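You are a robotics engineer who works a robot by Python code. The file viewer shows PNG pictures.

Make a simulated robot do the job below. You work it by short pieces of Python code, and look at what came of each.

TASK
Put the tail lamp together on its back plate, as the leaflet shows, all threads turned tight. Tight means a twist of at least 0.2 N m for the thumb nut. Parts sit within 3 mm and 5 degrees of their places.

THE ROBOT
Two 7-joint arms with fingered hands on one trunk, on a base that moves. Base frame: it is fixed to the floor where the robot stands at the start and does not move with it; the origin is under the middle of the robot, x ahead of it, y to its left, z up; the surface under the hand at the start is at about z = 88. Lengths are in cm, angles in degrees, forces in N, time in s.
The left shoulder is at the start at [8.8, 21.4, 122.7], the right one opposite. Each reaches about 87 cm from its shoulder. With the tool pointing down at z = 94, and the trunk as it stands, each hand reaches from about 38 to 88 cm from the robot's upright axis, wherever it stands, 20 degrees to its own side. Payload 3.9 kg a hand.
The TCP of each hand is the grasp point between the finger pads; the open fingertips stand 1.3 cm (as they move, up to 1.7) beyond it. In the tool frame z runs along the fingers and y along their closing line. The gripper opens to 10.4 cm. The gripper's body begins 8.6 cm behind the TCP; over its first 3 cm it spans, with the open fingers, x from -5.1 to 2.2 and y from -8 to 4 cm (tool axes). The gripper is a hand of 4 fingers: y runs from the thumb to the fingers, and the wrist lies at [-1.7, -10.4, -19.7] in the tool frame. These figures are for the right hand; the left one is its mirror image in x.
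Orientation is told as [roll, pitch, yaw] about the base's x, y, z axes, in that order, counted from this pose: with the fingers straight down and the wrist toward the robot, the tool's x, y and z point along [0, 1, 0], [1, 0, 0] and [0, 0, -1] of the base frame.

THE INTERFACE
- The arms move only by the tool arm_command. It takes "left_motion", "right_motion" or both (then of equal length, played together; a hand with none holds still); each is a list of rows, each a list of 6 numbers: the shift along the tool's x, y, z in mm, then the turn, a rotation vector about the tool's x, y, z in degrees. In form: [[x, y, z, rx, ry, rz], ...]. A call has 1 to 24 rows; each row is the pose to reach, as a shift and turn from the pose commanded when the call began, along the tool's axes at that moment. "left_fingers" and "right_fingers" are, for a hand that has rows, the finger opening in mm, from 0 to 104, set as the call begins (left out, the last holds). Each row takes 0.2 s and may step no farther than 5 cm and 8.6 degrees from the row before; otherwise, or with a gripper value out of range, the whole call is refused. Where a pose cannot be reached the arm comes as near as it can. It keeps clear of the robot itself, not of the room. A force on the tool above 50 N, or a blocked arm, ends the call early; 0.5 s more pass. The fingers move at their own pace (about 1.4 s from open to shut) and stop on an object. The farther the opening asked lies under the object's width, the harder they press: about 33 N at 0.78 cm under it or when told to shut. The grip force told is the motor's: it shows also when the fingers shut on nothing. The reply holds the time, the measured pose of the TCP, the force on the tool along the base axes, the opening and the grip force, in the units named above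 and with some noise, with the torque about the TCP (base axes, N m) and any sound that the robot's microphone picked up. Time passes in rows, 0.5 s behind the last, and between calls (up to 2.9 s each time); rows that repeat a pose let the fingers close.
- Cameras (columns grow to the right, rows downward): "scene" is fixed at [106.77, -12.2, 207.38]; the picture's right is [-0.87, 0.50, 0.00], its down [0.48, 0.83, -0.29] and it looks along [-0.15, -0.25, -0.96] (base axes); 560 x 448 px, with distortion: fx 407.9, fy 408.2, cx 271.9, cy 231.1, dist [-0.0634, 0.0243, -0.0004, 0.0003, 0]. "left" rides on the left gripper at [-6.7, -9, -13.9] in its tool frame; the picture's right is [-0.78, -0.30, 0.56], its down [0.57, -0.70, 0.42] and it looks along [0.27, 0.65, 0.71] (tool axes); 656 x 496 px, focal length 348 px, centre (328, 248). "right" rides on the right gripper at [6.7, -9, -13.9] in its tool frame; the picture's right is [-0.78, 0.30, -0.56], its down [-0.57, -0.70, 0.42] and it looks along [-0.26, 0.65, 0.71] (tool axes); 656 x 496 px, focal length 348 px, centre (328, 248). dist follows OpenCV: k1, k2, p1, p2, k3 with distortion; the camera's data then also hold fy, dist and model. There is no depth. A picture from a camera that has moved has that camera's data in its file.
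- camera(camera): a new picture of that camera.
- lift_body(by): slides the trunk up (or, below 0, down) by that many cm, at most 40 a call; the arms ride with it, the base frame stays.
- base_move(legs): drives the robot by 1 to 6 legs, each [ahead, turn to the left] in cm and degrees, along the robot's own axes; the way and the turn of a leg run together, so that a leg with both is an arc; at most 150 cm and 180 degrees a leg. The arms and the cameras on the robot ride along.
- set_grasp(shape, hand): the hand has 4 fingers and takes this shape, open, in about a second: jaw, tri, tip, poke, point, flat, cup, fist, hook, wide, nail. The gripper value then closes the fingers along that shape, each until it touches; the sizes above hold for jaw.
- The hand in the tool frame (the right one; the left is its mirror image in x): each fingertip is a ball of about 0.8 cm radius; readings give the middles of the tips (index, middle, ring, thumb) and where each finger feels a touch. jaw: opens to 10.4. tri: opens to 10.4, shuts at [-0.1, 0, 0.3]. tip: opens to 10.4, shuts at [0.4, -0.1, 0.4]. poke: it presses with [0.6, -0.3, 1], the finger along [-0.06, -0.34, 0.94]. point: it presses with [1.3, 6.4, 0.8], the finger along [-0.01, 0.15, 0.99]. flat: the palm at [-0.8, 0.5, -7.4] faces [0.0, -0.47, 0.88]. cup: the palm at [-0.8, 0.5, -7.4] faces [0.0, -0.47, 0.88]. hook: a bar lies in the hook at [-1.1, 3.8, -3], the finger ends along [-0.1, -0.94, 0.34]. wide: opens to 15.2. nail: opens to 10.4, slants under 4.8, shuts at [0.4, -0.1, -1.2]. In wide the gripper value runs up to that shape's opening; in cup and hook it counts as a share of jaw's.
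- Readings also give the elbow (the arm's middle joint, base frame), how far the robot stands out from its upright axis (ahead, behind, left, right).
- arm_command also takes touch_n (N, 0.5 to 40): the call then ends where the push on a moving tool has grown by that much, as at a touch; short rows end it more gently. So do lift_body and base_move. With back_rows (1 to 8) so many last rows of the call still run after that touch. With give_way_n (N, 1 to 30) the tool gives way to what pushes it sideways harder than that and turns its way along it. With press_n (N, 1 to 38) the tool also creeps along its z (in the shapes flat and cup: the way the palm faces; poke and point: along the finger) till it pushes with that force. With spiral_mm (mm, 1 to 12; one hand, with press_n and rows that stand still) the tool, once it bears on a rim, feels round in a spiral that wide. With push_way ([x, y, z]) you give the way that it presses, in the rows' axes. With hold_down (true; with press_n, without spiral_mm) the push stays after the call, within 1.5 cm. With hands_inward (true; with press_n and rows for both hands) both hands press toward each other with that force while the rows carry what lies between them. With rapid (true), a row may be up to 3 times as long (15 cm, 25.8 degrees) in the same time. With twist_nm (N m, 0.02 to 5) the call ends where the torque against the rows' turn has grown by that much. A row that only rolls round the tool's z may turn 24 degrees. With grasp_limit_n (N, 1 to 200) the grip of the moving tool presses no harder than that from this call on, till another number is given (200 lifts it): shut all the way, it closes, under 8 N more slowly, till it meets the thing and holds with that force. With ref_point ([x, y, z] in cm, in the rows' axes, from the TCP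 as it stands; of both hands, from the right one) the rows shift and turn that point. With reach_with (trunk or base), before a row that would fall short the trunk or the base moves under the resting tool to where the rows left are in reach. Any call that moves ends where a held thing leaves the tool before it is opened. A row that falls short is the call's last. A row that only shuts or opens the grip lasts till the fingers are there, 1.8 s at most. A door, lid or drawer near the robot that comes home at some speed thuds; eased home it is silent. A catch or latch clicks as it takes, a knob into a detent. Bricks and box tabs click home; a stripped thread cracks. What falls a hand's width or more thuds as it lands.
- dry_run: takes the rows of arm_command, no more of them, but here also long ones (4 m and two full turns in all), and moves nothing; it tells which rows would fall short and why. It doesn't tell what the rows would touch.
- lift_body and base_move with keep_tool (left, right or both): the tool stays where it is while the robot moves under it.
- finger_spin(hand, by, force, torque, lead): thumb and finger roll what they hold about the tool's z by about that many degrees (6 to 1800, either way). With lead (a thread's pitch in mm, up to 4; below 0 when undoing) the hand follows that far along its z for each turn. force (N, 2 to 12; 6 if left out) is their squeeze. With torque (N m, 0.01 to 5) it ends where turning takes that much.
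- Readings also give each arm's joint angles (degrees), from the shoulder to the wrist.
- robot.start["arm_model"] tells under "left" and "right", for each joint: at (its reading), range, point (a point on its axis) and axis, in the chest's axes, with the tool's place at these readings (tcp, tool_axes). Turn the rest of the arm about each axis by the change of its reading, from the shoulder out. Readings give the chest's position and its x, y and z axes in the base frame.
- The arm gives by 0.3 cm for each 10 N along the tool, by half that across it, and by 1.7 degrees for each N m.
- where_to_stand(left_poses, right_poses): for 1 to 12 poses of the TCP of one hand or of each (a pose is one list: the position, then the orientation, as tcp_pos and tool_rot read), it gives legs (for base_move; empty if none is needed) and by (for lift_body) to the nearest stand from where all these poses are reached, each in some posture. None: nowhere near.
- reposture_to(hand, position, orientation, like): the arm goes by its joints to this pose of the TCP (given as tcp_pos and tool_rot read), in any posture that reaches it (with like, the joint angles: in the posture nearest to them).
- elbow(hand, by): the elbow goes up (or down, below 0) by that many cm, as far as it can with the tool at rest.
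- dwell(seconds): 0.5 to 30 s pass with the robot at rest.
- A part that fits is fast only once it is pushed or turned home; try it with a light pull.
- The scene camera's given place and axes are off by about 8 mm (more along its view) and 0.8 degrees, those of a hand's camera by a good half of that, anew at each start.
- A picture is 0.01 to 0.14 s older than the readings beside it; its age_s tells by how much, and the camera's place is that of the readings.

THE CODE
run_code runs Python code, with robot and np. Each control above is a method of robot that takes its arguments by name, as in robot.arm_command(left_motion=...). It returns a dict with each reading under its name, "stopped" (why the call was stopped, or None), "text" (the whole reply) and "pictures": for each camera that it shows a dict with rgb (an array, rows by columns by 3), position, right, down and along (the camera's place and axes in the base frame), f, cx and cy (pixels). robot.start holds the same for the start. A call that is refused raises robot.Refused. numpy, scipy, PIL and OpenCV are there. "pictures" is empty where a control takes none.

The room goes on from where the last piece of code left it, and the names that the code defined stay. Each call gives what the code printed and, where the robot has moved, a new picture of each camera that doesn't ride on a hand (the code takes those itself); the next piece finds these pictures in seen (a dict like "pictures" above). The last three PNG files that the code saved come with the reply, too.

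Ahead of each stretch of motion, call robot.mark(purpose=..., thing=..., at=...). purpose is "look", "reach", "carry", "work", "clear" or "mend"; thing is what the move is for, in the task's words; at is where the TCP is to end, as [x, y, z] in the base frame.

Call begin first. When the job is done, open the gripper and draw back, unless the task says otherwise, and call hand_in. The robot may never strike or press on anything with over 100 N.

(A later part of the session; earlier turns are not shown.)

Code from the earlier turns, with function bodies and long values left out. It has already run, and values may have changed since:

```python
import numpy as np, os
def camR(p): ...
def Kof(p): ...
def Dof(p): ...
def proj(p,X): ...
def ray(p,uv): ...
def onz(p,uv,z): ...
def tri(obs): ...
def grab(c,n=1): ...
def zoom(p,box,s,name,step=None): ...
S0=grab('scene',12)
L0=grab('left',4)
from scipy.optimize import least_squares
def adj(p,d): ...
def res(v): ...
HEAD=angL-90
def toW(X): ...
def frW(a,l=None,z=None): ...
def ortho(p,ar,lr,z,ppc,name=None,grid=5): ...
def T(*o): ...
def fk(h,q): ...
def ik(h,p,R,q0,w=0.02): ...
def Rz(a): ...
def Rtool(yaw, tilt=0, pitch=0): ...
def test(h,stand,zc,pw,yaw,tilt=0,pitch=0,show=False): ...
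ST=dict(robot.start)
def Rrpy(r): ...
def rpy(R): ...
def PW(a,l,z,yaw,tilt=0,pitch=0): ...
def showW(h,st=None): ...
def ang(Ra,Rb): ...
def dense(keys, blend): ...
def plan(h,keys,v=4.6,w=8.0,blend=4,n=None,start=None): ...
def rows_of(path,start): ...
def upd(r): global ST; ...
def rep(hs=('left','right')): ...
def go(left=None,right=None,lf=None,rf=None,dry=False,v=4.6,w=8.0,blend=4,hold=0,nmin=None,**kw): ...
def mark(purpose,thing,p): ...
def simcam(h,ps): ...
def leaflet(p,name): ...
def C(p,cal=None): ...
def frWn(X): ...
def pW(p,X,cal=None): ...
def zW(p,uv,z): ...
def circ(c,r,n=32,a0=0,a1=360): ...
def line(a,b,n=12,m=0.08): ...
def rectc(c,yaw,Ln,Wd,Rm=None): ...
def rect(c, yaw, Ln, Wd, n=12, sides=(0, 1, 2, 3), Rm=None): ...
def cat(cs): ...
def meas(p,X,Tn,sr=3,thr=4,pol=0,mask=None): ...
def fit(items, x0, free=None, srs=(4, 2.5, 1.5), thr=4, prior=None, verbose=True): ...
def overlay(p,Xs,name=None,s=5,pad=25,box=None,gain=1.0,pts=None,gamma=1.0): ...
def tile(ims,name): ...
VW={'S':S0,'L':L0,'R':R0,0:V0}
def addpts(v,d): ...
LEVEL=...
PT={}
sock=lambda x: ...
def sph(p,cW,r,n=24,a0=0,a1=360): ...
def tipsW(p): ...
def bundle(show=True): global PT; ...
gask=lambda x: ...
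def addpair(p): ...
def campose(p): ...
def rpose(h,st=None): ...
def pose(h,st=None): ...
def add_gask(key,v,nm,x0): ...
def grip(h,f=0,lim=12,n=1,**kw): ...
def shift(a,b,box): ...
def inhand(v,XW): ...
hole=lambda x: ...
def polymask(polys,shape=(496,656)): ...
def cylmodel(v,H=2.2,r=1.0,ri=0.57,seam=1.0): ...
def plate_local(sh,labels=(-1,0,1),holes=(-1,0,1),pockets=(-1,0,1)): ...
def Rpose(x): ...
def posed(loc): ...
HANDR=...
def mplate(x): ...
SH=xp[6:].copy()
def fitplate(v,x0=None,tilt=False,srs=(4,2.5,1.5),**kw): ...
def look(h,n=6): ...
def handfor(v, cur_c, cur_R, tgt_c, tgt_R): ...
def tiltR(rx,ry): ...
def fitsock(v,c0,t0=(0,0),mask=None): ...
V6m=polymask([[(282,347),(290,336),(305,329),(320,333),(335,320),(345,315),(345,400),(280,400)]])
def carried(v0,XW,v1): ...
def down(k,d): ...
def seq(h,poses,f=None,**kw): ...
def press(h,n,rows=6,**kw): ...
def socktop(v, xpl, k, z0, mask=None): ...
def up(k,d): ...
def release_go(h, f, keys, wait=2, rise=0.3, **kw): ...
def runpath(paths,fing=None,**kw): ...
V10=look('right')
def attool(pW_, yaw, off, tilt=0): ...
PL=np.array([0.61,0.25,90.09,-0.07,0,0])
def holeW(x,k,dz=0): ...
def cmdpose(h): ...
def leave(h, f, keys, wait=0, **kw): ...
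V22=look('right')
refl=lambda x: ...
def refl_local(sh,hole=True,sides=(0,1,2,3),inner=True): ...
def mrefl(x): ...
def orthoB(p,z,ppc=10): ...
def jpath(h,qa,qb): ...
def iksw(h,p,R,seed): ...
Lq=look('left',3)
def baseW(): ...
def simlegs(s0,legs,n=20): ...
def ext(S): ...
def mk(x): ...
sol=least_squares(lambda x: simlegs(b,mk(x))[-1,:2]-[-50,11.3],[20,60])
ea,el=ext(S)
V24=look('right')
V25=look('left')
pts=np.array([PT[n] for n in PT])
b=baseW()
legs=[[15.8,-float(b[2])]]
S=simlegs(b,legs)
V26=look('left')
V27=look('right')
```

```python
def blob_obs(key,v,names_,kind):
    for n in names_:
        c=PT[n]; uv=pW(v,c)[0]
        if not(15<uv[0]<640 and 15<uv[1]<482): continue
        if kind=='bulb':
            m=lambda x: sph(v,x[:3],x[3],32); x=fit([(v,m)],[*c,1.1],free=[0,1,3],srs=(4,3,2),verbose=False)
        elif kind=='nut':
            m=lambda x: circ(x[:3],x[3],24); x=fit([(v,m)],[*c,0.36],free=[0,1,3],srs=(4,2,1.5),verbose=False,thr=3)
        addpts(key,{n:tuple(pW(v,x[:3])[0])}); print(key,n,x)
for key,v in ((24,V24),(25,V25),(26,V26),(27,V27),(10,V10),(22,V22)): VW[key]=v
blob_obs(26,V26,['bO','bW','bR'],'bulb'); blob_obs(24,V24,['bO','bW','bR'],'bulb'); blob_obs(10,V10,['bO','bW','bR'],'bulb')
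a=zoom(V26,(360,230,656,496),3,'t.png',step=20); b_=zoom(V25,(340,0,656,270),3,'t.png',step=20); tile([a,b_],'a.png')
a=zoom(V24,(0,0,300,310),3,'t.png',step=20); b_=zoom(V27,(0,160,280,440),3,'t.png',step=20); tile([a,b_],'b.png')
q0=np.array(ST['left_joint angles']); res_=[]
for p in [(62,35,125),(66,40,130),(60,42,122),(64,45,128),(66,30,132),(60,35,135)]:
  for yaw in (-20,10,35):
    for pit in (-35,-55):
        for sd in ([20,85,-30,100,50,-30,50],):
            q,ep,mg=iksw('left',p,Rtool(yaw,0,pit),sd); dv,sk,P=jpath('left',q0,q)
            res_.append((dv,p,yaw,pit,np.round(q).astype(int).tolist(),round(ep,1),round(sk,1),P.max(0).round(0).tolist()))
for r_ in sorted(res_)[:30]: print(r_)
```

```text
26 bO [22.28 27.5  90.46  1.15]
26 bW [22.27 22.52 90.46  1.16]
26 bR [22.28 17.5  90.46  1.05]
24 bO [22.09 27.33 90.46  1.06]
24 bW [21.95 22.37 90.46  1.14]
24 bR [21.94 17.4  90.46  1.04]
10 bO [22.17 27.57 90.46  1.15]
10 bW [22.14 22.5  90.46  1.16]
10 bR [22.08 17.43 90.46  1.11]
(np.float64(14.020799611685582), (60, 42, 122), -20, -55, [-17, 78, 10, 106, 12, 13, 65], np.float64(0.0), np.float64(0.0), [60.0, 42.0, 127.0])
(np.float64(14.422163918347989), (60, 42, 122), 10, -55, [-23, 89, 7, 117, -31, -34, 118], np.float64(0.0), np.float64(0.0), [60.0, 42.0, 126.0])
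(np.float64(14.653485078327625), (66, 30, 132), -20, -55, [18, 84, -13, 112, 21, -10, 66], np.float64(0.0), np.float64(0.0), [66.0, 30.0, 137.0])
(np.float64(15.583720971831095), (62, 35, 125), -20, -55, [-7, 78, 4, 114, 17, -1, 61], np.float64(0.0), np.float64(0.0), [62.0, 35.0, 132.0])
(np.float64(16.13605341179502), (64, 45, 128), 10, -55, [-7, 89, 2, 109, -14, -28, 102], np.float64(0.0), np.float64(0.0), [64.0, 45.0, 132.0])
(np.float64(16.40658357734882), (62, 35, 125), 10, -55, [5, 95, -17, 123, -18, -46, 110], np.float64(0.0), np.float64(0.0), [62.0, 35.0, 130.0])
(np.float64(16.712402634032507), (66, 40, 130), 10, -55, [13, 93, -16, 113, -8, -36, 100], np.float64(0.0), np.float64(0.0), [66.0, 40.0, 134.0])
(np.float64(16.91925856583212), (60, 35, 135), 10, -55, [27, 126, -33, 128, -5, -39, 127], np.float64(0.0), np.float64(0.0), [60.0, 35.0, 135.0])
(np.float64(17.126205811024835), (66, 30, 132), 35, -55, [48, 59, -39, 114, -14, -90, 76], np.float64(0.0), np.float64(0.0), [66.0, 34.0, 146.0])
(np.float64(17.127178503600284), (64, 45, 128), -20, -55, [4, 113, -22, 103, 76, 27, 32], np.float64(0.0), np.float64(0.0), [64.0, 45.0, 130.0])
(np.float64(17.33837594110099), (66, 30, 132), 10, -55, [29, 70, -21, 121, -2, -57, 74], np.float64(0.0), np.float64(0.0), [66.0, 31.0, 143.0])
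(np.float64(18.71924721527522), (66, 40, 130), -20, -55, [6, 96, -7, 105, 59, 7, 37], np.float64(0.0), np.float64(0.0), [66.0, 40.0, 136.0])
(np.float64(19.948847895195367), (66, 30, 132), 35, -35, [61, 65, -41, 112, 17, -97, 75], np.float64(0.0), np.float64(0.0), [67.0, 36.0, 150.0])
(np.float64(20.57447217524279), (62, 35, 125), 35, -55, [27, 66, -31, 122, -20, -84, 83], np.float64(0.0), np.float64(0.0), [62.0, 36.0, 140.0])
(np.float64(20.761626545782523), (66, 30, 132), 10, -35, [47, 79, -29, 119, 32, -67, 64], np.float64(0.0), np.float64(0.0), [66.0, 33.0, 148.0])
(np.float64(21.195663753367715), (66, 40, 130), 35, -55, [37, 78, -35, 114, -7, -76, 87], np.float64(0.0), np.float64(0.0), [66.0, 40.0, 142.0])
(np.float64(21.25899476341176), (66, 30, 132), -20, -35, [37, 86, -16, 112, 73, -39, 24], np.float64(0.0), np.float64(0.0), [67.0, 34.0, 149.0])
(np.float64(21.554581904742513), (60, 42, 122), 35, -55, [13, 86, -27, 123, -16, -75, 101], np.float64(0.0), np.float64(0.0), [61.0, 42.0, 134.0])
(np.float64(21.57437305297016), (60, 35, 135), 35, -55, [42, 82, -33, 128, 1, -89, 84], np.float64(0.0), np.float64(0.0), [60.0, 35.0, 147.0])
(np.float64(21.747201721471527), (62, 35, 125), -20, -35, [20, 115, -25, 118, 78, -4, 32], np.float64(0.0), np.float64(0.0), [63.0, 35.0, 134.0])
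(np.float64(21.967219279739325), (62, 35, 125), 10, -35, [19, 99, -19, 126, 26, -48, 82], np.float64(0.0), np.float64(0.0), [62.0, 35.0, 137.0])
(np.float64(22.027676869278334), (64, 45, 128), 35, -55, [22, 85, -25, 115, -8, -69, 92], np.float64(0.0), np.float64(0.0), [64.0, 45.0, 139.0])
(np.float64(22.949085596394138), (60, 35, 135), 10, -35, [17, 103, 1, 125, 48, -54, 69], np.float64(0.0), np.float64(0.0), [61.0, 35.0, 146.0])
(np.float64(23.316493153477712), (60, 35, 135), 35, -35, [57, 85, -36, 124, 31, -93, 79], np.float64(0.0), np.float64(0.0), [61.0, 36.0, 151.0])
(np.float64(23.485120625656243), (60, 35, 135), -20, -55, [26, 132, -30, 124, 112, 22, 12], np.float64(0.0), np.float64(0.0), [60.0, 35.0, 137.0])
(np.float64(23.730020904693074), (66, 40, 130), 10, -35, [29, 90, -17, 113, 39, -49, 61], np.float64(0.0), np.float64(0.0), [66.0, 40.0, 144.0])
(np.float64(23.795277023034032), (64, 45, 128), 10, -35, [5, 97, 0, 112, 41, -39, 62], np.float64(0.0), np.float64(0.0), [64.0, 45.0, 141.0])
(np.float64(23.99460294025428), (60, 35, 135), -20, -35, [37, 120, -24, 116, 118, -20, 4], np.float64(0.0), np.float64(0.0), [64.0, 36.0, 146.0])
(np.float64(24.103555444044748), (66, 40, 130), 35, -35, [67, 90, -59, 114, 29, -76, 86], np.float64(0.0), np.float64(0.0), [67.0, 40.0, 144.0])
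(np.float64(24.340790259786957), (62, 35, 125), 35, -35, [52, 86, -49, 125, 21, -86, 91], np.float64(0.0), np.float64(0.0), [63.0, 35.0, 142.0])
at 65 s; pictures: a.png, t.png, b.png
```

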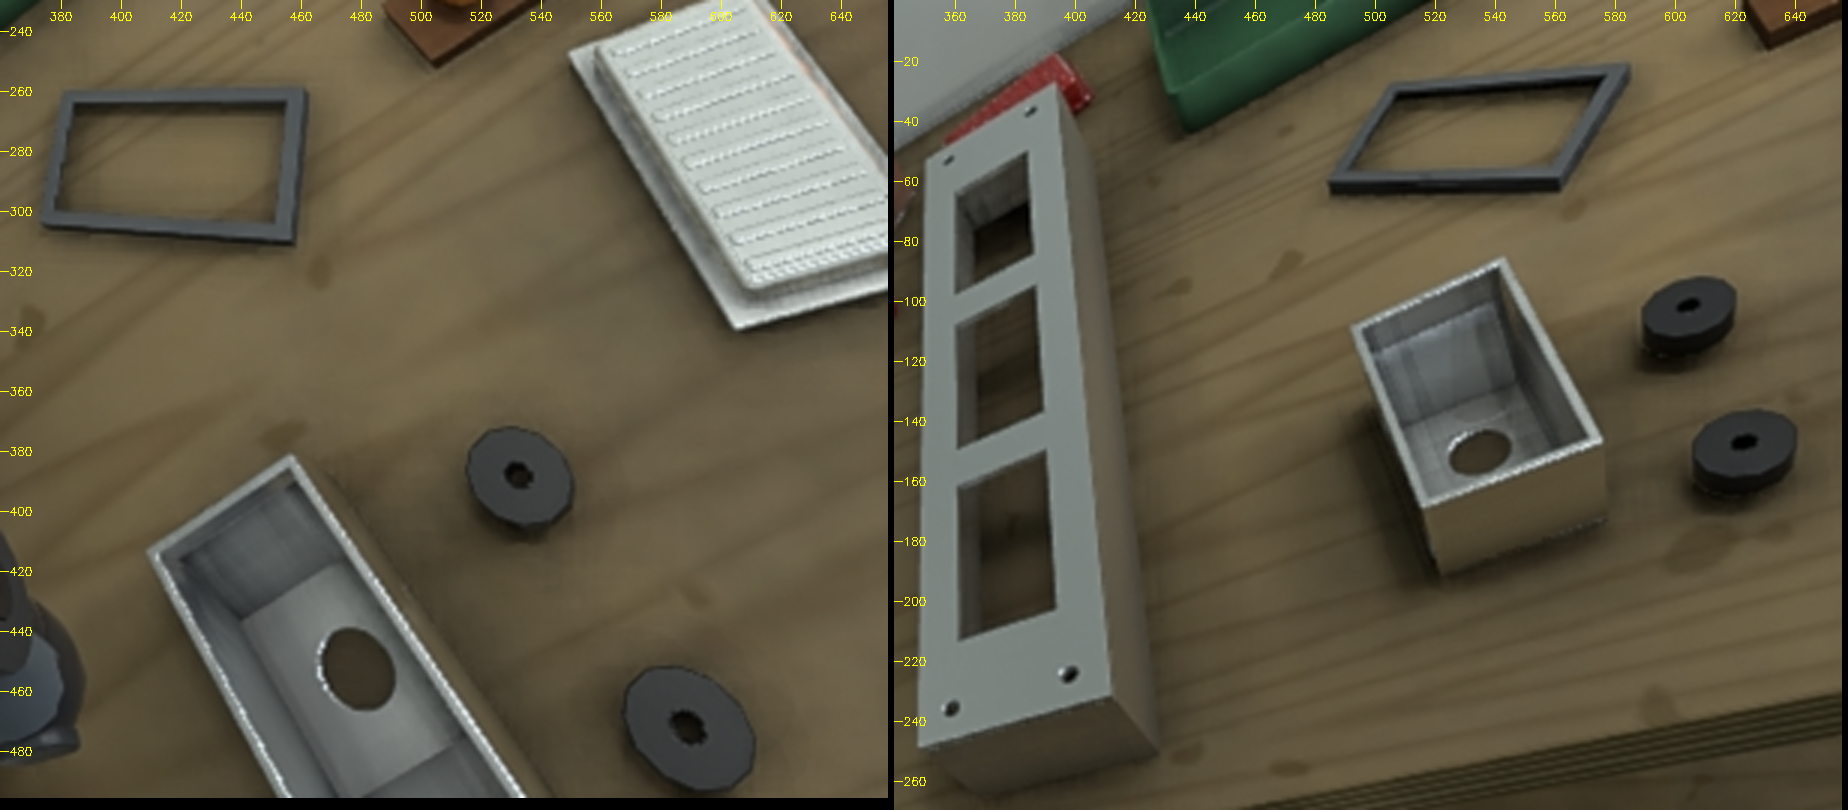

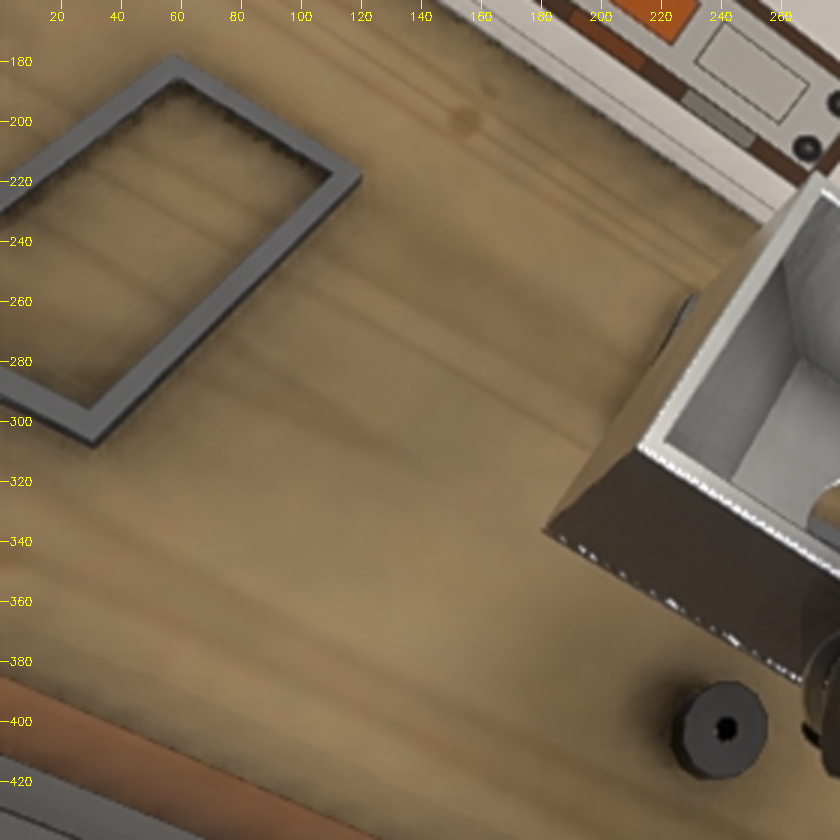

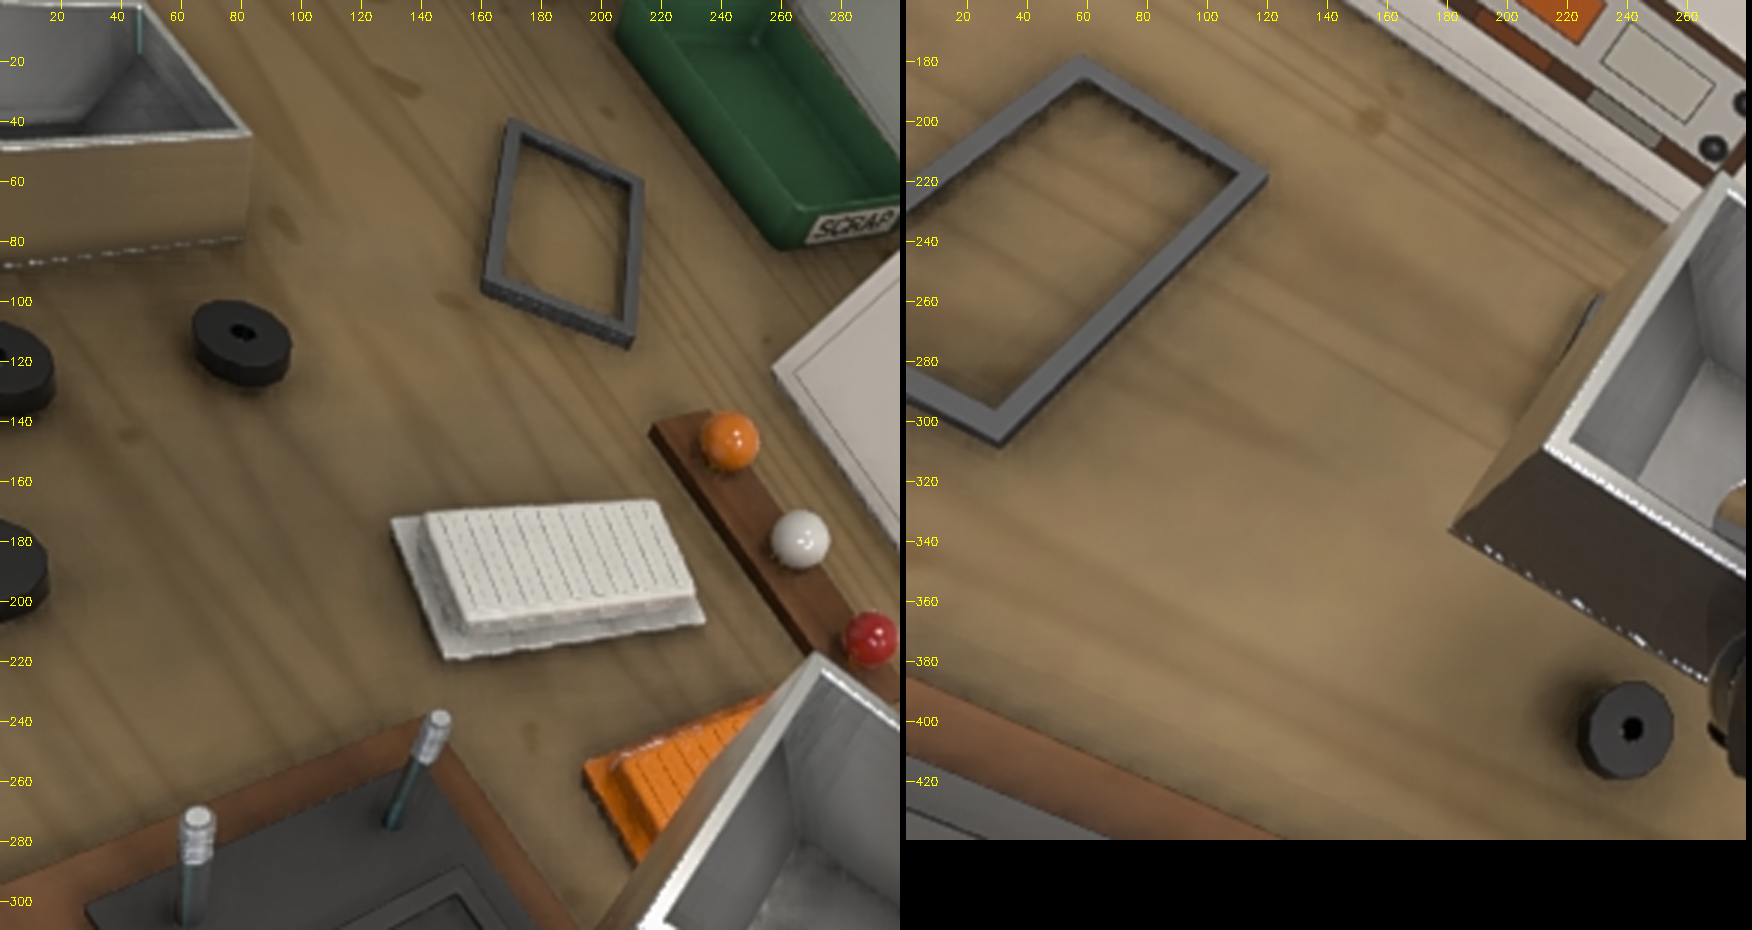

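```python
addpts(26,dict(nutC=(532.2,387.5),nutB=(588.8,471.8),r1FL=(408.2,412.8),r1FR=(456.8,381.2)))
addpts(25,dict(nutC=(604.2,101.2),nutB=(622.8,146.8),r1FL=(491.8,108.2),r1FR=(542.8,84.8),r1NR=(575.8,146.5),r1NL=(516.2,168.5),bzNR=(397.8,224.2),bzNL=(358.5,235.5),bzFR=(384.8,36.5),bzFL=(357.8,52.8)))
addpts(24,dict(nutC=(80.5,110.2),sSF=(65.5,271.5),sSB=(146.2,238.8),r1FR=(83.2,44.2),lfL=(256.8,122.5)))
addpts(27,dict(nutD=(241.8,402.2),g2b=(59.5,185.5),g2c=(110.2,216.8),g2d=(29.2,295.5)))
addpts('S',dict(r1NR=(228.3,280),r1NL=(211.5,287.5),r1FR=(216.5,250.5),r1FL=(199.5,257.5),bzNR=(169.2,314.2),bzNL=(150.8,320.5),bzFR=(135.8,194.2),bzFL=(119,199.5)))
addpts('L',dict(r1NR=(436,76),r1NL=(426,64.5),r1FR=(482,42.5),r1FL=(469,32),bzNR=(392.3,42.7),bzNL=(386.3,32.7)))
addpts('R',dict(r1NR=(319.5,59.5),r1NL=(328.5,53.5),r1FR=(351.3,92.3),r1FL=(358.5,84.5),bzNR=(344,28.8),bzNL=(351.8,25.6),bzFR=(443.3,141.7),bzFL=(447.5,134.3)))
addpts(22,dict(lfR=(176,206.5)))
LEVEL+=[['r1NR','r1NL','r1FR','r1FL'],['bzNR','bzNL','bzFR','bzFL']]
bundle()
for n in PT: print(n,PT[n],end='; ')
b=baseW()
def fromRobot(p,R):
    b=baseW(); w=Rz(b[2])@np.array([p[0],p[1],0])+[b[0],b[1],p[2]]; return frW(*w),Rz(HEAD+b[2])@R
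qt,ep,mg=iksw('left',(62,35,125),Rtool(10,0,-55),[20,85,-30,100,50,-30,50]); print(qt)
k=fromRobot((62,35,125),Rtool(10,0,-55))
mark('reach','red socket',frW(31.8,71.9,90))
try:
    upd(robot.reposture_to(hand='left',position=[float(x) for x in k[0]],orientation=[float(x) for x in rpy(k[1])],like=[float(x) for x in qt])); rep('left')
except robot.Refused as e: print('refused',e)
```

```text
scene [-0.29  0.23  1.44  0.99  0.43 -0.06] +- [0.35 0.4  0.19 0.19 0.16 0.09]
left [ 0.23 -0.44  0.13  0.23 -0.23 -0.31] +- [0.09 0.08 0.13 0.1  0.13 0.09]
right [ 0.56 -0.09  0.69  0.44 -0.54  0.36] +- [0.07 0.07 0.1  0.09 0.09 0.08]
tipoff [ 0.01  0.01 -0.02]
S rms 0.31 worst bdFL 1.1 
L rms 0.36 worst sBF 0.8 [-0.01 -0.01  0.02 -0.01  0.04  0.02]
R rms 0.50 worst bO 1.1 [-0.    0.02 -0.02 -0.02 -0.02 -0.06]
0 rms 0.45 worst lfL 0.9 [ 0.02 -0.01 -0.01  0.03 -0.04  0.02]
1 rms 0.32 worst lfR 0.7 [ 0.08 -0.01 -0.   -0.02 -0.03  0.04]
3 rms 0.40 worst lfR 0.8 [-0.02  0.01  0.03  0.02 -0.    0.01]
6 rms 0.32 worst lfL 0.6 [-0.01 -0.03  0.01 -0.01  0.05  0.  ]
24 rms 0.35 worst lfL 0.6 [ 0.   -0.01 -0.01 -0.06 -0.02 -0.  ]
25 rms 0.45 worst r1NR 0.9 [ 0.01 -0.01 -0.01 -0.01 -0.02 -0.  ]
26 rms 0.26 worst r1FL 0.4 [ 0.01  0.03 -0.01  0.04 -0.03 -0.03]
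27 rms 0.21 worst g2b 0.4 [ 0.   -0.    0.01 -0.   -0.02 -0.  ]
10 rms 0.26 worst bO 0.4 [-0.    0.03  0.02  0.07  0.    0.01]
22 rms 0.52 worst lfR 0.5 [-0.04 -0.01 -0.02 -0.02  0.07 -0.  ]
nutA [-1.21 30.11 89.59]; nutB [ 1.77 36.09 89.59]; nutC [ 8.18 35.85 89.59]; sSF [-1.96 19.06 96.75]; sSB [ 3.22 19.02 96.74]; sBF [ -2.01 -18.22  96.75]; sBB [  3.16 -18.17  96.75]; hS [ 0.65 11.37 90.  ]; hT [ 0.64  0.34 90.  ]; hB [  0.62 -10.59  90.  ]; nutD [ 11.78 -14.63  89.59]; sockW [18.59 -3.49 90.28]; sockO [ 28.65 -15.44  90.28]; bO [22.18 27.41 90.37]; bW [22.17 22.43 90.36]; bR [22.15 17.43 90.37]; bdBL [ 6.03 21.8  89.16]; bdFL [-5.43 21.95 89.16]; bdBR [  6.08 -21.09  89.17]; tFL [-6.42 90.26 87.81]; tFR [ -6.75 -23.66  87.81]; g3a [18.84 -8.11 88.88]; g3b [23.67 -7.77 88.88]; g3c [ 24.28 -16.82  88.88]; g3d [ 19.44 -17.14  88.88]; g2a [11.8   8.47 88.88]; g2b [20.77  8.56 88.88]; g2c [20.79  3.94 88.88]; g2d [11.81  3.91 88.88]; lfR [ 28.8  -10.6   88.39]; lfL [28.83 31.48 88.41]; lfTR [ 43.83 -10.63 114.48]; lfTL [ 43.93  31.38 114.49]; sockO2 [ 25.21 -19.84  90.29]; r1FL [10.44 46.   92.54]; r1FR [10.81 40.69 92.55]; r1NR [ 1.42 39.98 92.54]; r1NL [ 1.03 45.22 92.53]; bzNR [-2.33 58.16 93.42]; bzNL [-2.37 63.37 93.42]; bzFR [34.87 58.52 93.42]; bzFL [34.86 63.72 93.42]; [  5.25  94.72 -17.03 123.33 -17.89 -46.3  109.64]
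t 70.2 stopped None
left W [ 28.31  49.61 124.94] rpy [  0.29 -54.76   9.43] F [-0.4, -0.7, 0.7] T [-0.03, -0.01, -0.03] gap 10.38 grip 0.1
   q [3.5, 90.8, -14.0, 123.7, -16.8, -46.3, 104.5] elbow [-23.02  66.45 127.66] tips [[-1.23, 5.95, 0.22], [1.15, 5.99, 0.42], [3.55, 5.95, 0.04], [-0.02, -6.03, 0.07]]
right_touch: [[1.04, 2.6, 0.41], [-1.03, 2.51, 0.35], -, [0.01, -2.74, 0.28]]
at 70 s; pictures: scene
```

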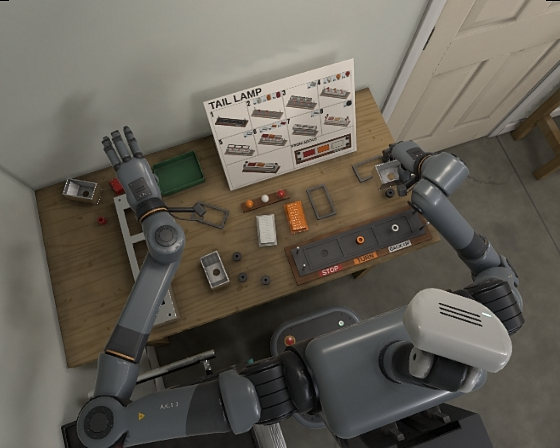

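```python
S3=grab('scene',8); S3['hand']='scene'
sr=zW(S3,(100.3,219.3),90.2); print(sr, zW(S0,(100.3,219.3),90.2), toW(tri([(C(S0),(100.3,219.3)),(C(V25),(332,96))])[0]))
keys=[PW(sr[0]-1,sr[1]-1,103,20),PW(sr[0],sr[1],94,20)]
go(left=keys,dry=True)
mark('reach','red socket',frW(sr[0],sr[1],90.1))
upd(robot.set_grasp(shape='tri',hand='left'))
go(left=keys,lf=38,blend=5); rep('left')
V28=look('left')
xs=fit([(V28,sock)],[*sr,0.57,1.0],free=[0,1],srs=(8,5,3,1.5))
overlay(V28,[sock(xs)[0]],'a.png',s=2,box=(0,0,656,496),gain=1.5);
```

```text
[32.1  71.45 90.2 ] [32.1  71.45 90.2 ] [32.22 71.35 90.04]
11 rows: every row is in reach
left fingertips at the last pose, as now bent (base frame): [[133.9, -77.1, 93.8], [136.1, -76.8, 93.6], [138.5, -76.4, 94.0], [133.2, -65.1, 93.9]]
t 73.8 stopped None
left W [32.15 71.26 93.67] rpy [-0.29  0.   19.63] F [-0.4, -0.2, 0.5] T [0.06, 0.02, 0.0] gap 3.59 grip 0.1
   q [37.2, 69.4, -47.5, 66.8, 62.2, -41.4, 32.6] elbow [-11.76  61.74 121.06] tips [[-0.9, 2.78, 0.39], [1.08, 2.69, 0.42], [2.99, -0.65, -5.36], [0.01, -2.77, 0.34]]
right_touch: [[0.92, 2.59, 0.35], [-1.09, 2.51, 0.46], -, [0.01, -2.73, 0.33]]
left joints allow a turn about the tool's z of: [40.0, -80.0]
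fit [32.039, 71.434, 90.2, 0.57, 1.0] n [48] med px 0.12
at 74 s; pictures: scene, a.png
```

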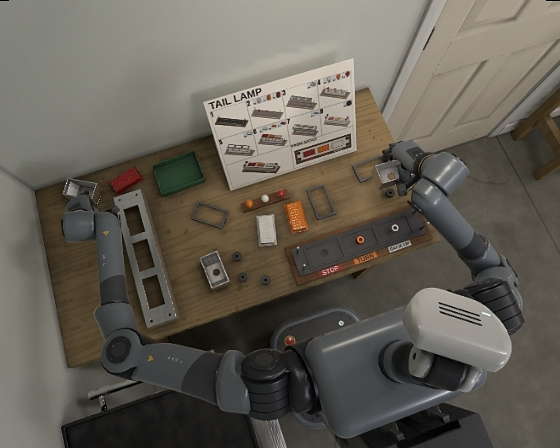

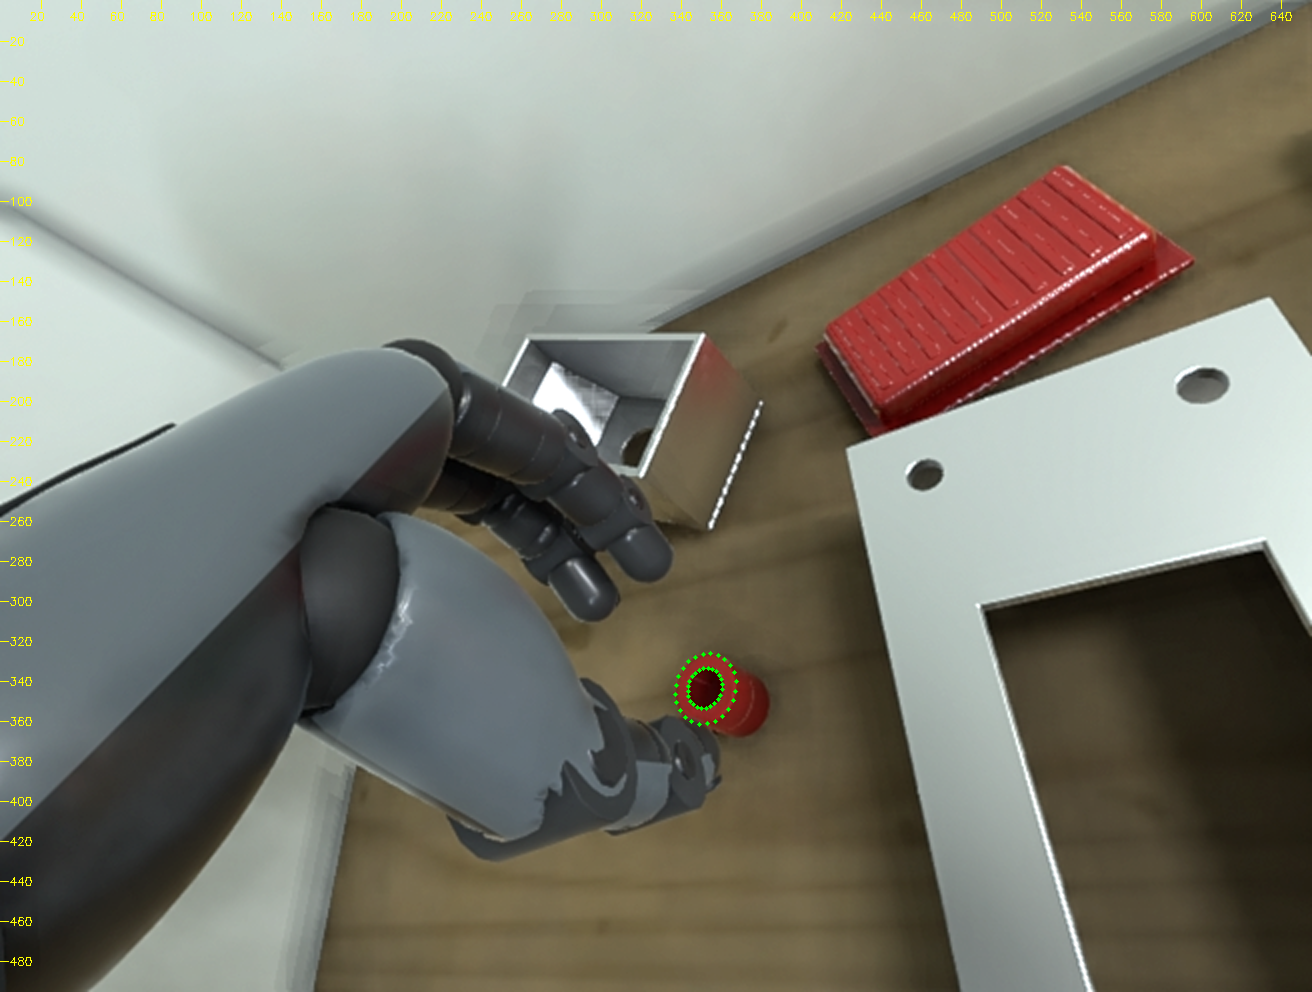

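```python
def mir(poly): return [(655-x-16,y+7) for x,y in poly]
HANDL=[(max(x,0) if x>5 else 0,min(y,496)) for x,y in mir(HANDR)]
SOCKM={'right':V6m,'left':polymask([mir([(282,347),(290,336),(305,329),(320,333),(335,320),(345,315),(345,400),(280,400)])])}
HM={'right':polymask([HANDR]),'left':polymask([HANDL])}
k=attool([xs[0],xs[1],90.15],20,[0.08,-0.08,0])
mark('reach','red socket',k)
go(left=[k],v=2); grip('left',0,15); rep('left')
V29=look('left'); xs29,bot,ms=fitsock(V29,[xs[0]-0.1,xs[1]-0.05,90.2],mask=SOCKM['left']); print(inhand(V29,xs29[:3]))
overlay(V29,[ms(xs29)[0]],'a.png',s=8,pad=20,gain=1.6);
```

```text
t 76.6 stopped None
left W [32.23 71.51 90.33] rpy [ 0.12 -0.39 20.2 ] F [-0.6, 0.4, 0.7] T [0.0, 0.0, -0.04] gap 1.23 grip 14.8
   q [37.7, 66.2, -51.0, 62.2, 60.9, -37.3, 33.6] elbow [-10.89  60.9  119.56] tips [[-0.77, 1.56, 0.42], [1.16, 1.38, 0.45], [2.98, -0.75, -5.59], [0.03, -1.18, 0.27]]
left_mean force: [-0.08, -0.04, 0.41]
left_touch: [[-0.49, 1.23, 0.37], [0.74, 1.0, 0.5], -, [0.01, -0.51, 0.27]]
right_mean force: [0.07, 0.02, -0.96]
right_touch: [[1.07, 2.63, 0.37], [-1.11, 2.56, 0.42], -, [-0.11, -2.85, 0.31]]
left joints allow a turn about the tool's z of: [10.0, -70.0]
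fit [31.868, 71.311, 90.165, 7.438, -5.185] n [15] med px 0.33
[[-0.06 -0.41  0.17]]
at 77 s; pictures: scene, a.png
```

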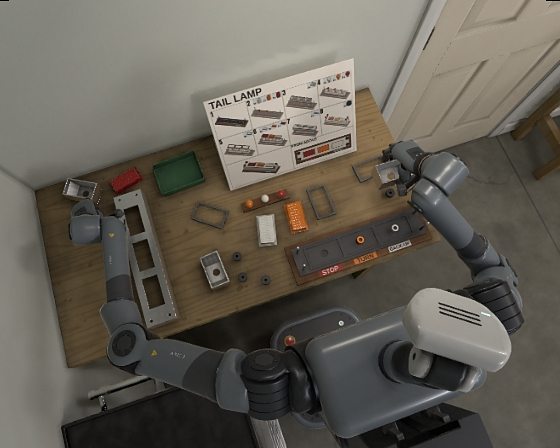

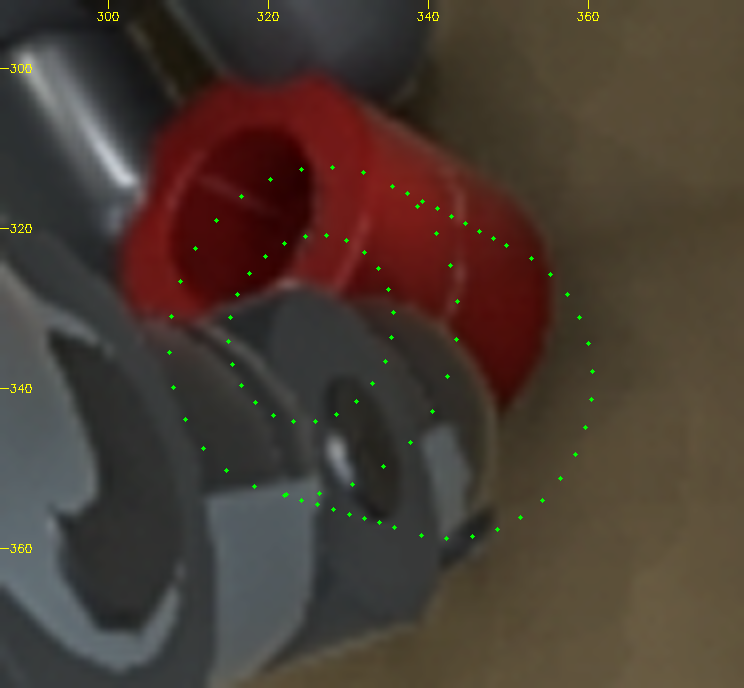

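```python
SOCKM['left']=polymask([[(298,331),(310,329),(322,325),(338,328),(349,338),(352,400),(280,400),(280,325)]])
c0=toW(V29['tcp'][0]+V29['tcp'][1]@[0.05,0.4,0.1])
xs29,bot,ms=fitsock(V29,c0,mask=SOCKM['left']); print(inhand(V29,xs29[:3]),bot)
VW[28]=V28
for v in (V28,V29):
    print([ (n,(pW(v,PT[n])[0]).round(1)) for n in ('bzFL','bzFR')])
    bh=lambda x: circ(x[:3],x[3],24)
    for n in ('bzFL','bzFR'): fit([(v,bh)],[*PT[n],0.4],free=[0,1,3],srs=(5,3,1.5))
overlay(V29,[ms(xs29)[0]],'a.png',s=8,pad=20,gain=1.6);
```

```text
fit [32.734, 71.851, 90.133, -0.403, 3.191] n [53] med px 0.19
[[0.15 0.59 0.2 ]] [32.61 71.84 87.94]
[('bzFL', array([461.9, 233.4])), ('bzFR', array([601.6, 188.3]))]
fit [34.677, 63.745, 93.421, 0.378] n [24] med px 0.11
fit [34.712, 58.597, 93.421, 0.387] n [24] med px 0.16
[('bzFL', array([444.2, 193. ])), ('bzFR', array([615.8, 127.3]))]
fit [34.758, 63.786, 93.421, 0.386] n [24] med px 0.16
fit [34.801, 58.617, 93.421, 0.391] n [24] med px 0.13
at 77 s; pictures: a.png
```

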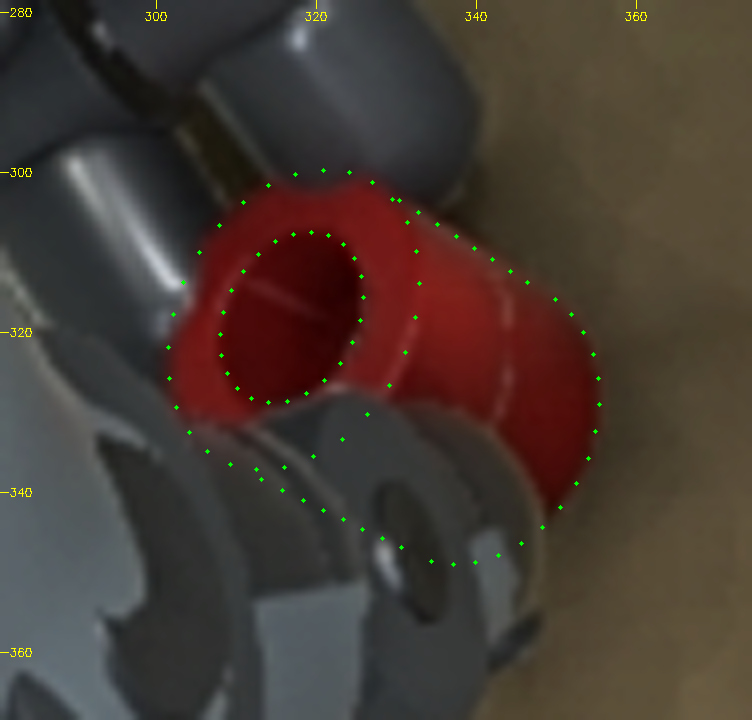

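```python
st=pose('left'); k=(st[0]+st[1]@[0.05,0.35,0.35],st[1])
mark('mend','red socket',k)
seq('left',[st,k],f=24); grip('left',0,15); rep('left')
V29=look('left'); c0=toW(V29['tcp'][0]+V29['tcp'][1]@[0.1,0.3,-0.15])
xs29,bot,ms=fitsock(V29,c0,mask=SOCKM['left']); print(inhand(V29,xs29[:3]),bot)
overlay(V29,[ms(xs29)[0]],'a.png',s=8,pad=20,gain=1.6);
```

```text
t 79.3 stopped None
left W [32.48 71.62 90.11] rpy [ 0.14 -0.32 20.11] F [1.0, 1.0, 0.0] T [0.01, 0.04, -0.02] gap 1.27 grip 11.2
   q [38.4, 65.1, -51.3, 60.3, 61.3, -37.0, 32.4] elbow [-10.7   60.72 119.28] tips [[-0.8, 1.45, 0.2], [1.11, 1.23, 0.46], [3.07, -0.67, -5.67], [-0.06, -1.34, 0.21]]
left_mean force: [-0.18, 0.05, 0.08]
left_touch: [[-0.42, 0.98, 0.28], [0.72, 0.82, 0.46], -, [-0.02, -0.65, 0.27]]
right_mean force: [0.19, 0.09, -0.92]
right_touch: [[0.99, 2.56, 0.38], [-1.11, 2.6, 0.41], -, [0.05, -2.79, 0.35]]
left joints allow a turn about the tool's z of: [10.0, -70.0]
fit [32.797, 71.847, 90.215, 0.213, 2.374] n [52] med px 0.14
[[ 0.1   0.37 -0.1 ]] [32.71 71.86 88.02]
at 79 s; pictures: scene, a.png
```

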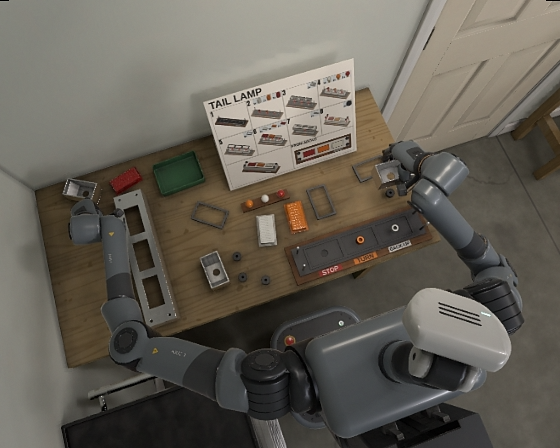

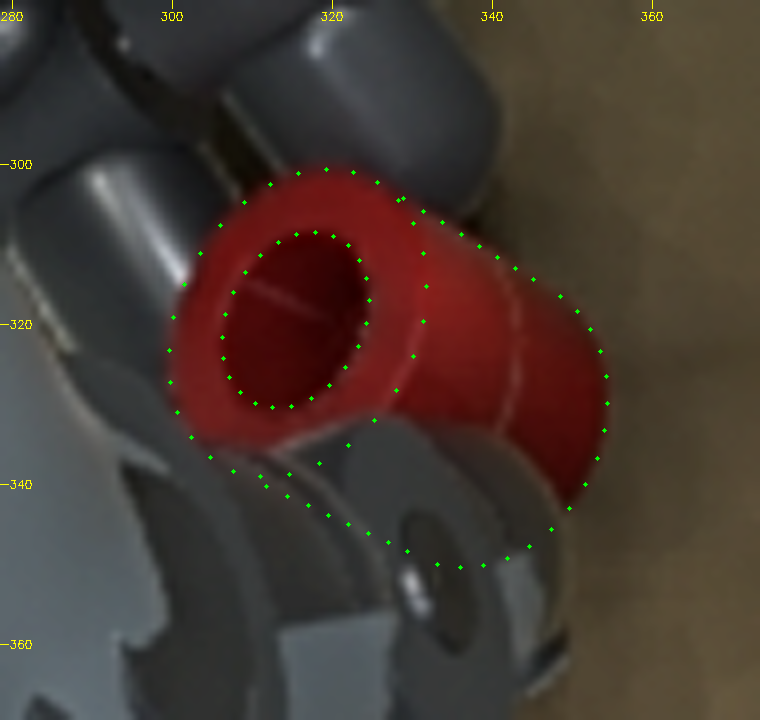

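```python
hc=holeW(PL,1)
keys=[up(pose('left'),11),PW(20,40,103,0),PW(hc[0]+11,hc[1],100.5,-20)]
go(left=keys,dry=True)
mark('carry','red socket',frW(hc[0],hc[1],91.7))
go(left=keys,blend=6); rep('left')
b=baseW(); upd(robot.base_move(legs=[[float(-45-b[0]),-float(b[2])]])); rep(); print(baseW())
V30=look('left'); V30['mask']=HM['left']; x30,m=fitplate(V30,holes=(1,),srs=(6,4,2,1.5))
xs30,bot,ms=fitsock(V30,carried(V29,xs29[:3],V30),mask=SOCKM['left']); print(inhand(V30,xs30[:3]),bot)
overlay(V30,[m(x30)[0],ms(xs30)[0]],'a.png',s=2,box=(0,0,656,496),gain=1.5);
```

```text
18 rows: every row is in reach
left fingertips at the last pose, as now bent (base frame): [[77.3, -40.6, 100.3], [79.1, -41.3, 100.2], [81.7, -40.6, 106.2], [79.5, -38.6, 100.4]]
t 83.6 stopped None
left W [ 11.86  11.1  100.72] rpy [ -0.45   0.3  -19.97] F [0.6, -0.1, 0.3] T [-0.01, 0.03, 0.01] gap 1.09 grip 15.5
   q [49.3, 40.1, -69.1, 128.8, 25.2, -85.0, 72.5] elbow [ -3.38  50.32 114.51] tips [[-0.85, 1.41, 0.37], [1.11, 1.23, 0.46], [3.07, -0.47, -6.37], [-0.06, -1.34, 0.21]]
left_touch: [[-0.57, 1.0, 0.37], [0.73, 0.78, 0.47], -, [0.18, -0.71, 0.29]]
right_touch: [[0.99, 2.61, 0.41], [-1.07, 2.59, 0.35], -, [-0.06, -2.87, 0.34]]
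left joints allow a turn about the tool's z of: [240.0, -40.0]
t 85.4 stopped None
left W [  0.45  11.6  100.58] rpy [ -0.02   0.09 -19.6 ] F [-0.3, -1.0, -0.3] T [0.02, 0.01, 0.01] gap 1.01 grip 14.5
   q [49.4, 40.0, -69.4, 128.8, 24.6, -85.1, 72.5] elbow [-14.78  50.78 114.24] tips [[-0.85, 1.41, 0.37], [1.11, 1.23, 0.46], [2.96, -0.45, -6.41], [0.15, -1.33, 0.22]]
right W [  0.99  -9.86 107.8 ] rpy [ 0.04 -0.02 -0.48] F [-0.2, 0.0, -1.2] T [0.0, -0.02, -0.02] gap 4.58 grip 14.8
   q [4.9, 36.9, -6.1, 143.7, 26.2, -102.1, 34.5] elbow [-32.52 -24.32 104.58] tips [[0.93, 3.17, 0.45], [-1.1, 3.03, 0.44], [-2.97, -0.33, -6.36], [-0.01, -3.42, 0.23]]
left_touch: [[-0.54, 1.04, 0.35], [0.72, 0.74, 0.45], -, [0.11, -0.67, 0.27]]
right_touch: [[1.02, 2.58, 0.4], [-1.1, 2.62, 0.4], -, [0.03, -2.8, 0.29]]
[-44.91  14.99   0.07]
fit [0.591, 0.471, 89.922, -0.216, 0.0, 0.0] n [206] med px 0.23
fit [0.981, 11.65, 100.557, 0.034, 5.661] n [54] med px 0.19
[[0.22 0.48 0.03]] [ 0.76 11.65 98.37]
at 85 s; pictures: scene, a.png
```

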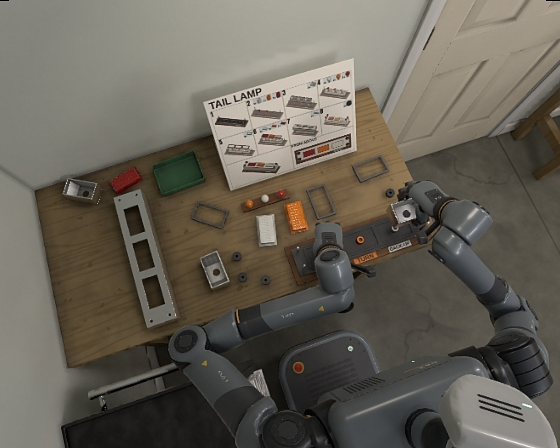

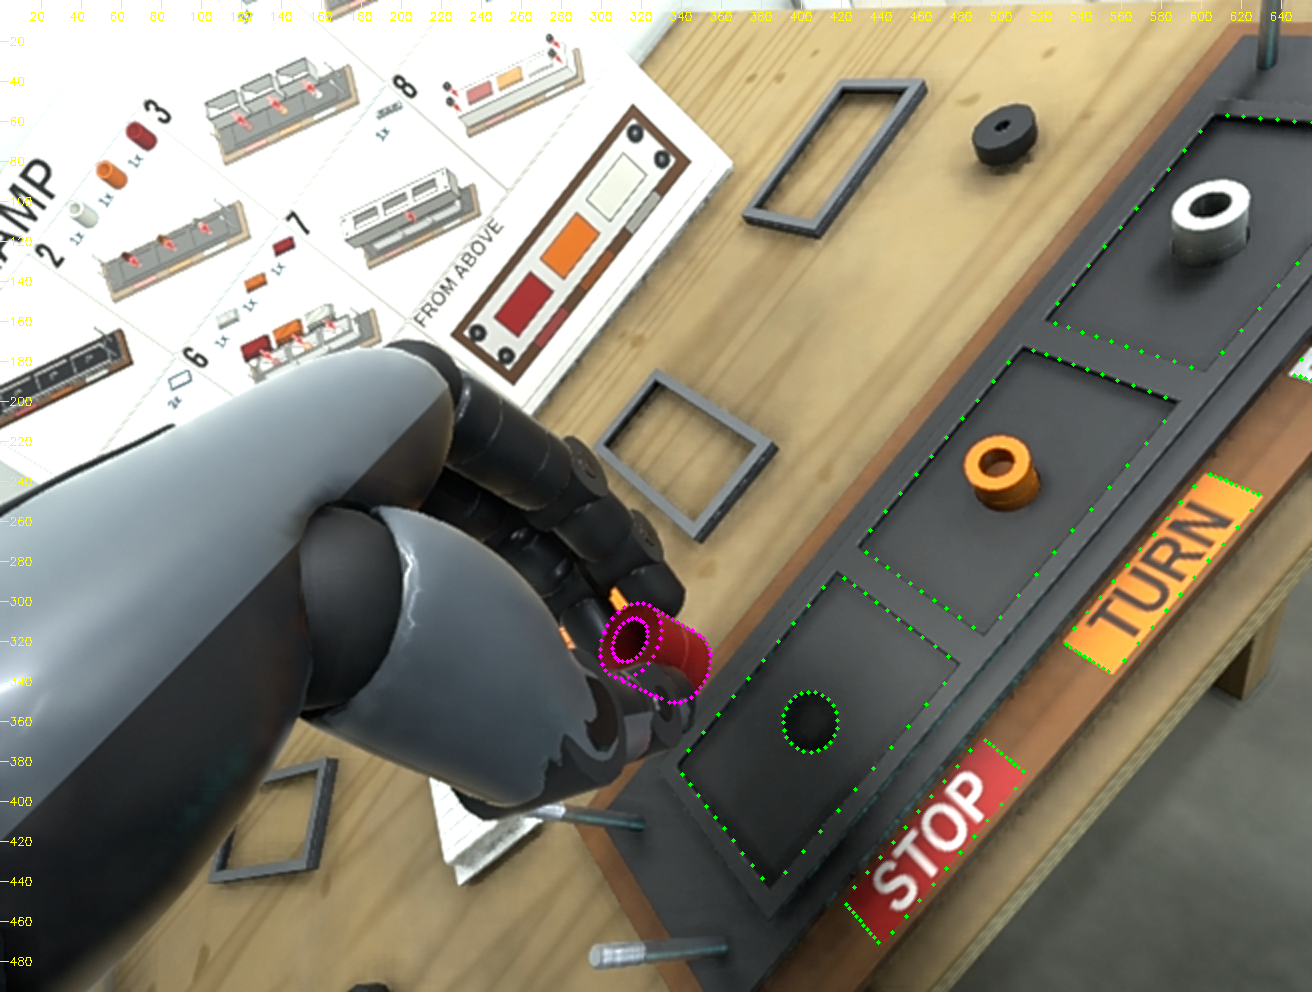

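```python
def fitsock(v,c0,t0=(0,0),mask=None,zs=0.08):
    keep=v.get('mask'); v['mask']=mask if mask is not None else SOCKM[v['hand']]
    m=cylmodel(v); m.c0=np.array(c0); x=fit([(v,m)],[*c0,*t0],srs=(4,2.5,1.5),prior=[1,1,zs,10,10]); v['mask']=keep
    return x,x[:3]+tiltR(x[3],x[4])@[0,0,-2.2],m
c0=toW(V30['tcp'][0]+V30['tcp'][1]@[0.18,0.42,-0.04])
xs30,bot,ms=fitsock(V30,c0,t0=(0,5),zs=0.005)
k=handfor(V30,bot,tiltR(xs30[3]*0.8,xs30[4]*0.8),holeW(x30,1,0.5),np.eye(3))
go(left=[up(k,2),k],v=3,blend=1); rep('left')
V31=look('left'); V31['mask']=HM['left']; x31,m=fitplate(V31,x0=x30,holes=(),pockets=(-1,0,1),srs=(5,3,2,1.5)) if False else fitplate(V31,x0=x30,holes=(1,),srs=(5,3,2,1.5))
xs31,bot,ms=fitsock(V31,carried(V30,xs30[:3],V31),zs=0.005); print('bottom - hole',bot-holeW(x31,1),inhand(V31,xs31[:3]))
tile([overlay(V31,[ms(xs31)[0],circ(holeW(x31,1),1.05)[0]],s=8,pad=20,gain=2),overlay(V31,[m(x31)[0]],s=2,box=(280,0,656,496),gain=1.5)],'a.png')
```

```text
fit [0.93, 11.636, 100.623, 0.12, 5.46] n [54] med px 0.16
t 86.7 stopped None
left W [ 0.23 11.5  92.74] rpy [  1.45  -4.09 -19.57] F [-0.1, -0.5, 0.5] T [-0.02, 0.0, -0.01] gap 1.0 grip 15.1
   q [43.2, 38.6, -79.2, 121.8, 7.6, -76.3, 76.6] elbow [-17.22  50.46 111.39] tips [[-0.85, 1.41, 0.37], [1.11, 1.23, 0.46], [2.96, -0.45, -6.41], [0.1, -1.29, 0.26]]
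left_touch: [[-0.45, 0.98, 0.36], [0.71, 0.85, 0.45], -, [0.05, -0.73, 0.3]]
right_touch: [[0.96, 2.59, 0.34], [-1.07, 2.53, 0.42], -, [-0.02, -2.8, 0.34]]
left joints allow a turn about the tool's z of: [250.0, -60.0]
fit [0.566, 0.567, 90.081, 0.167, 0.0, 0.0] n [134] med px 0.61
fit [0.694, 11.551, 92.813, -1.268, 0.773] n [51] med px 0.12
bottom - hole [ 0.13 -0.06  0.53] [[ 0.2   0.42 -0.04]]
at 87 s; pictures: scene, a.png
```

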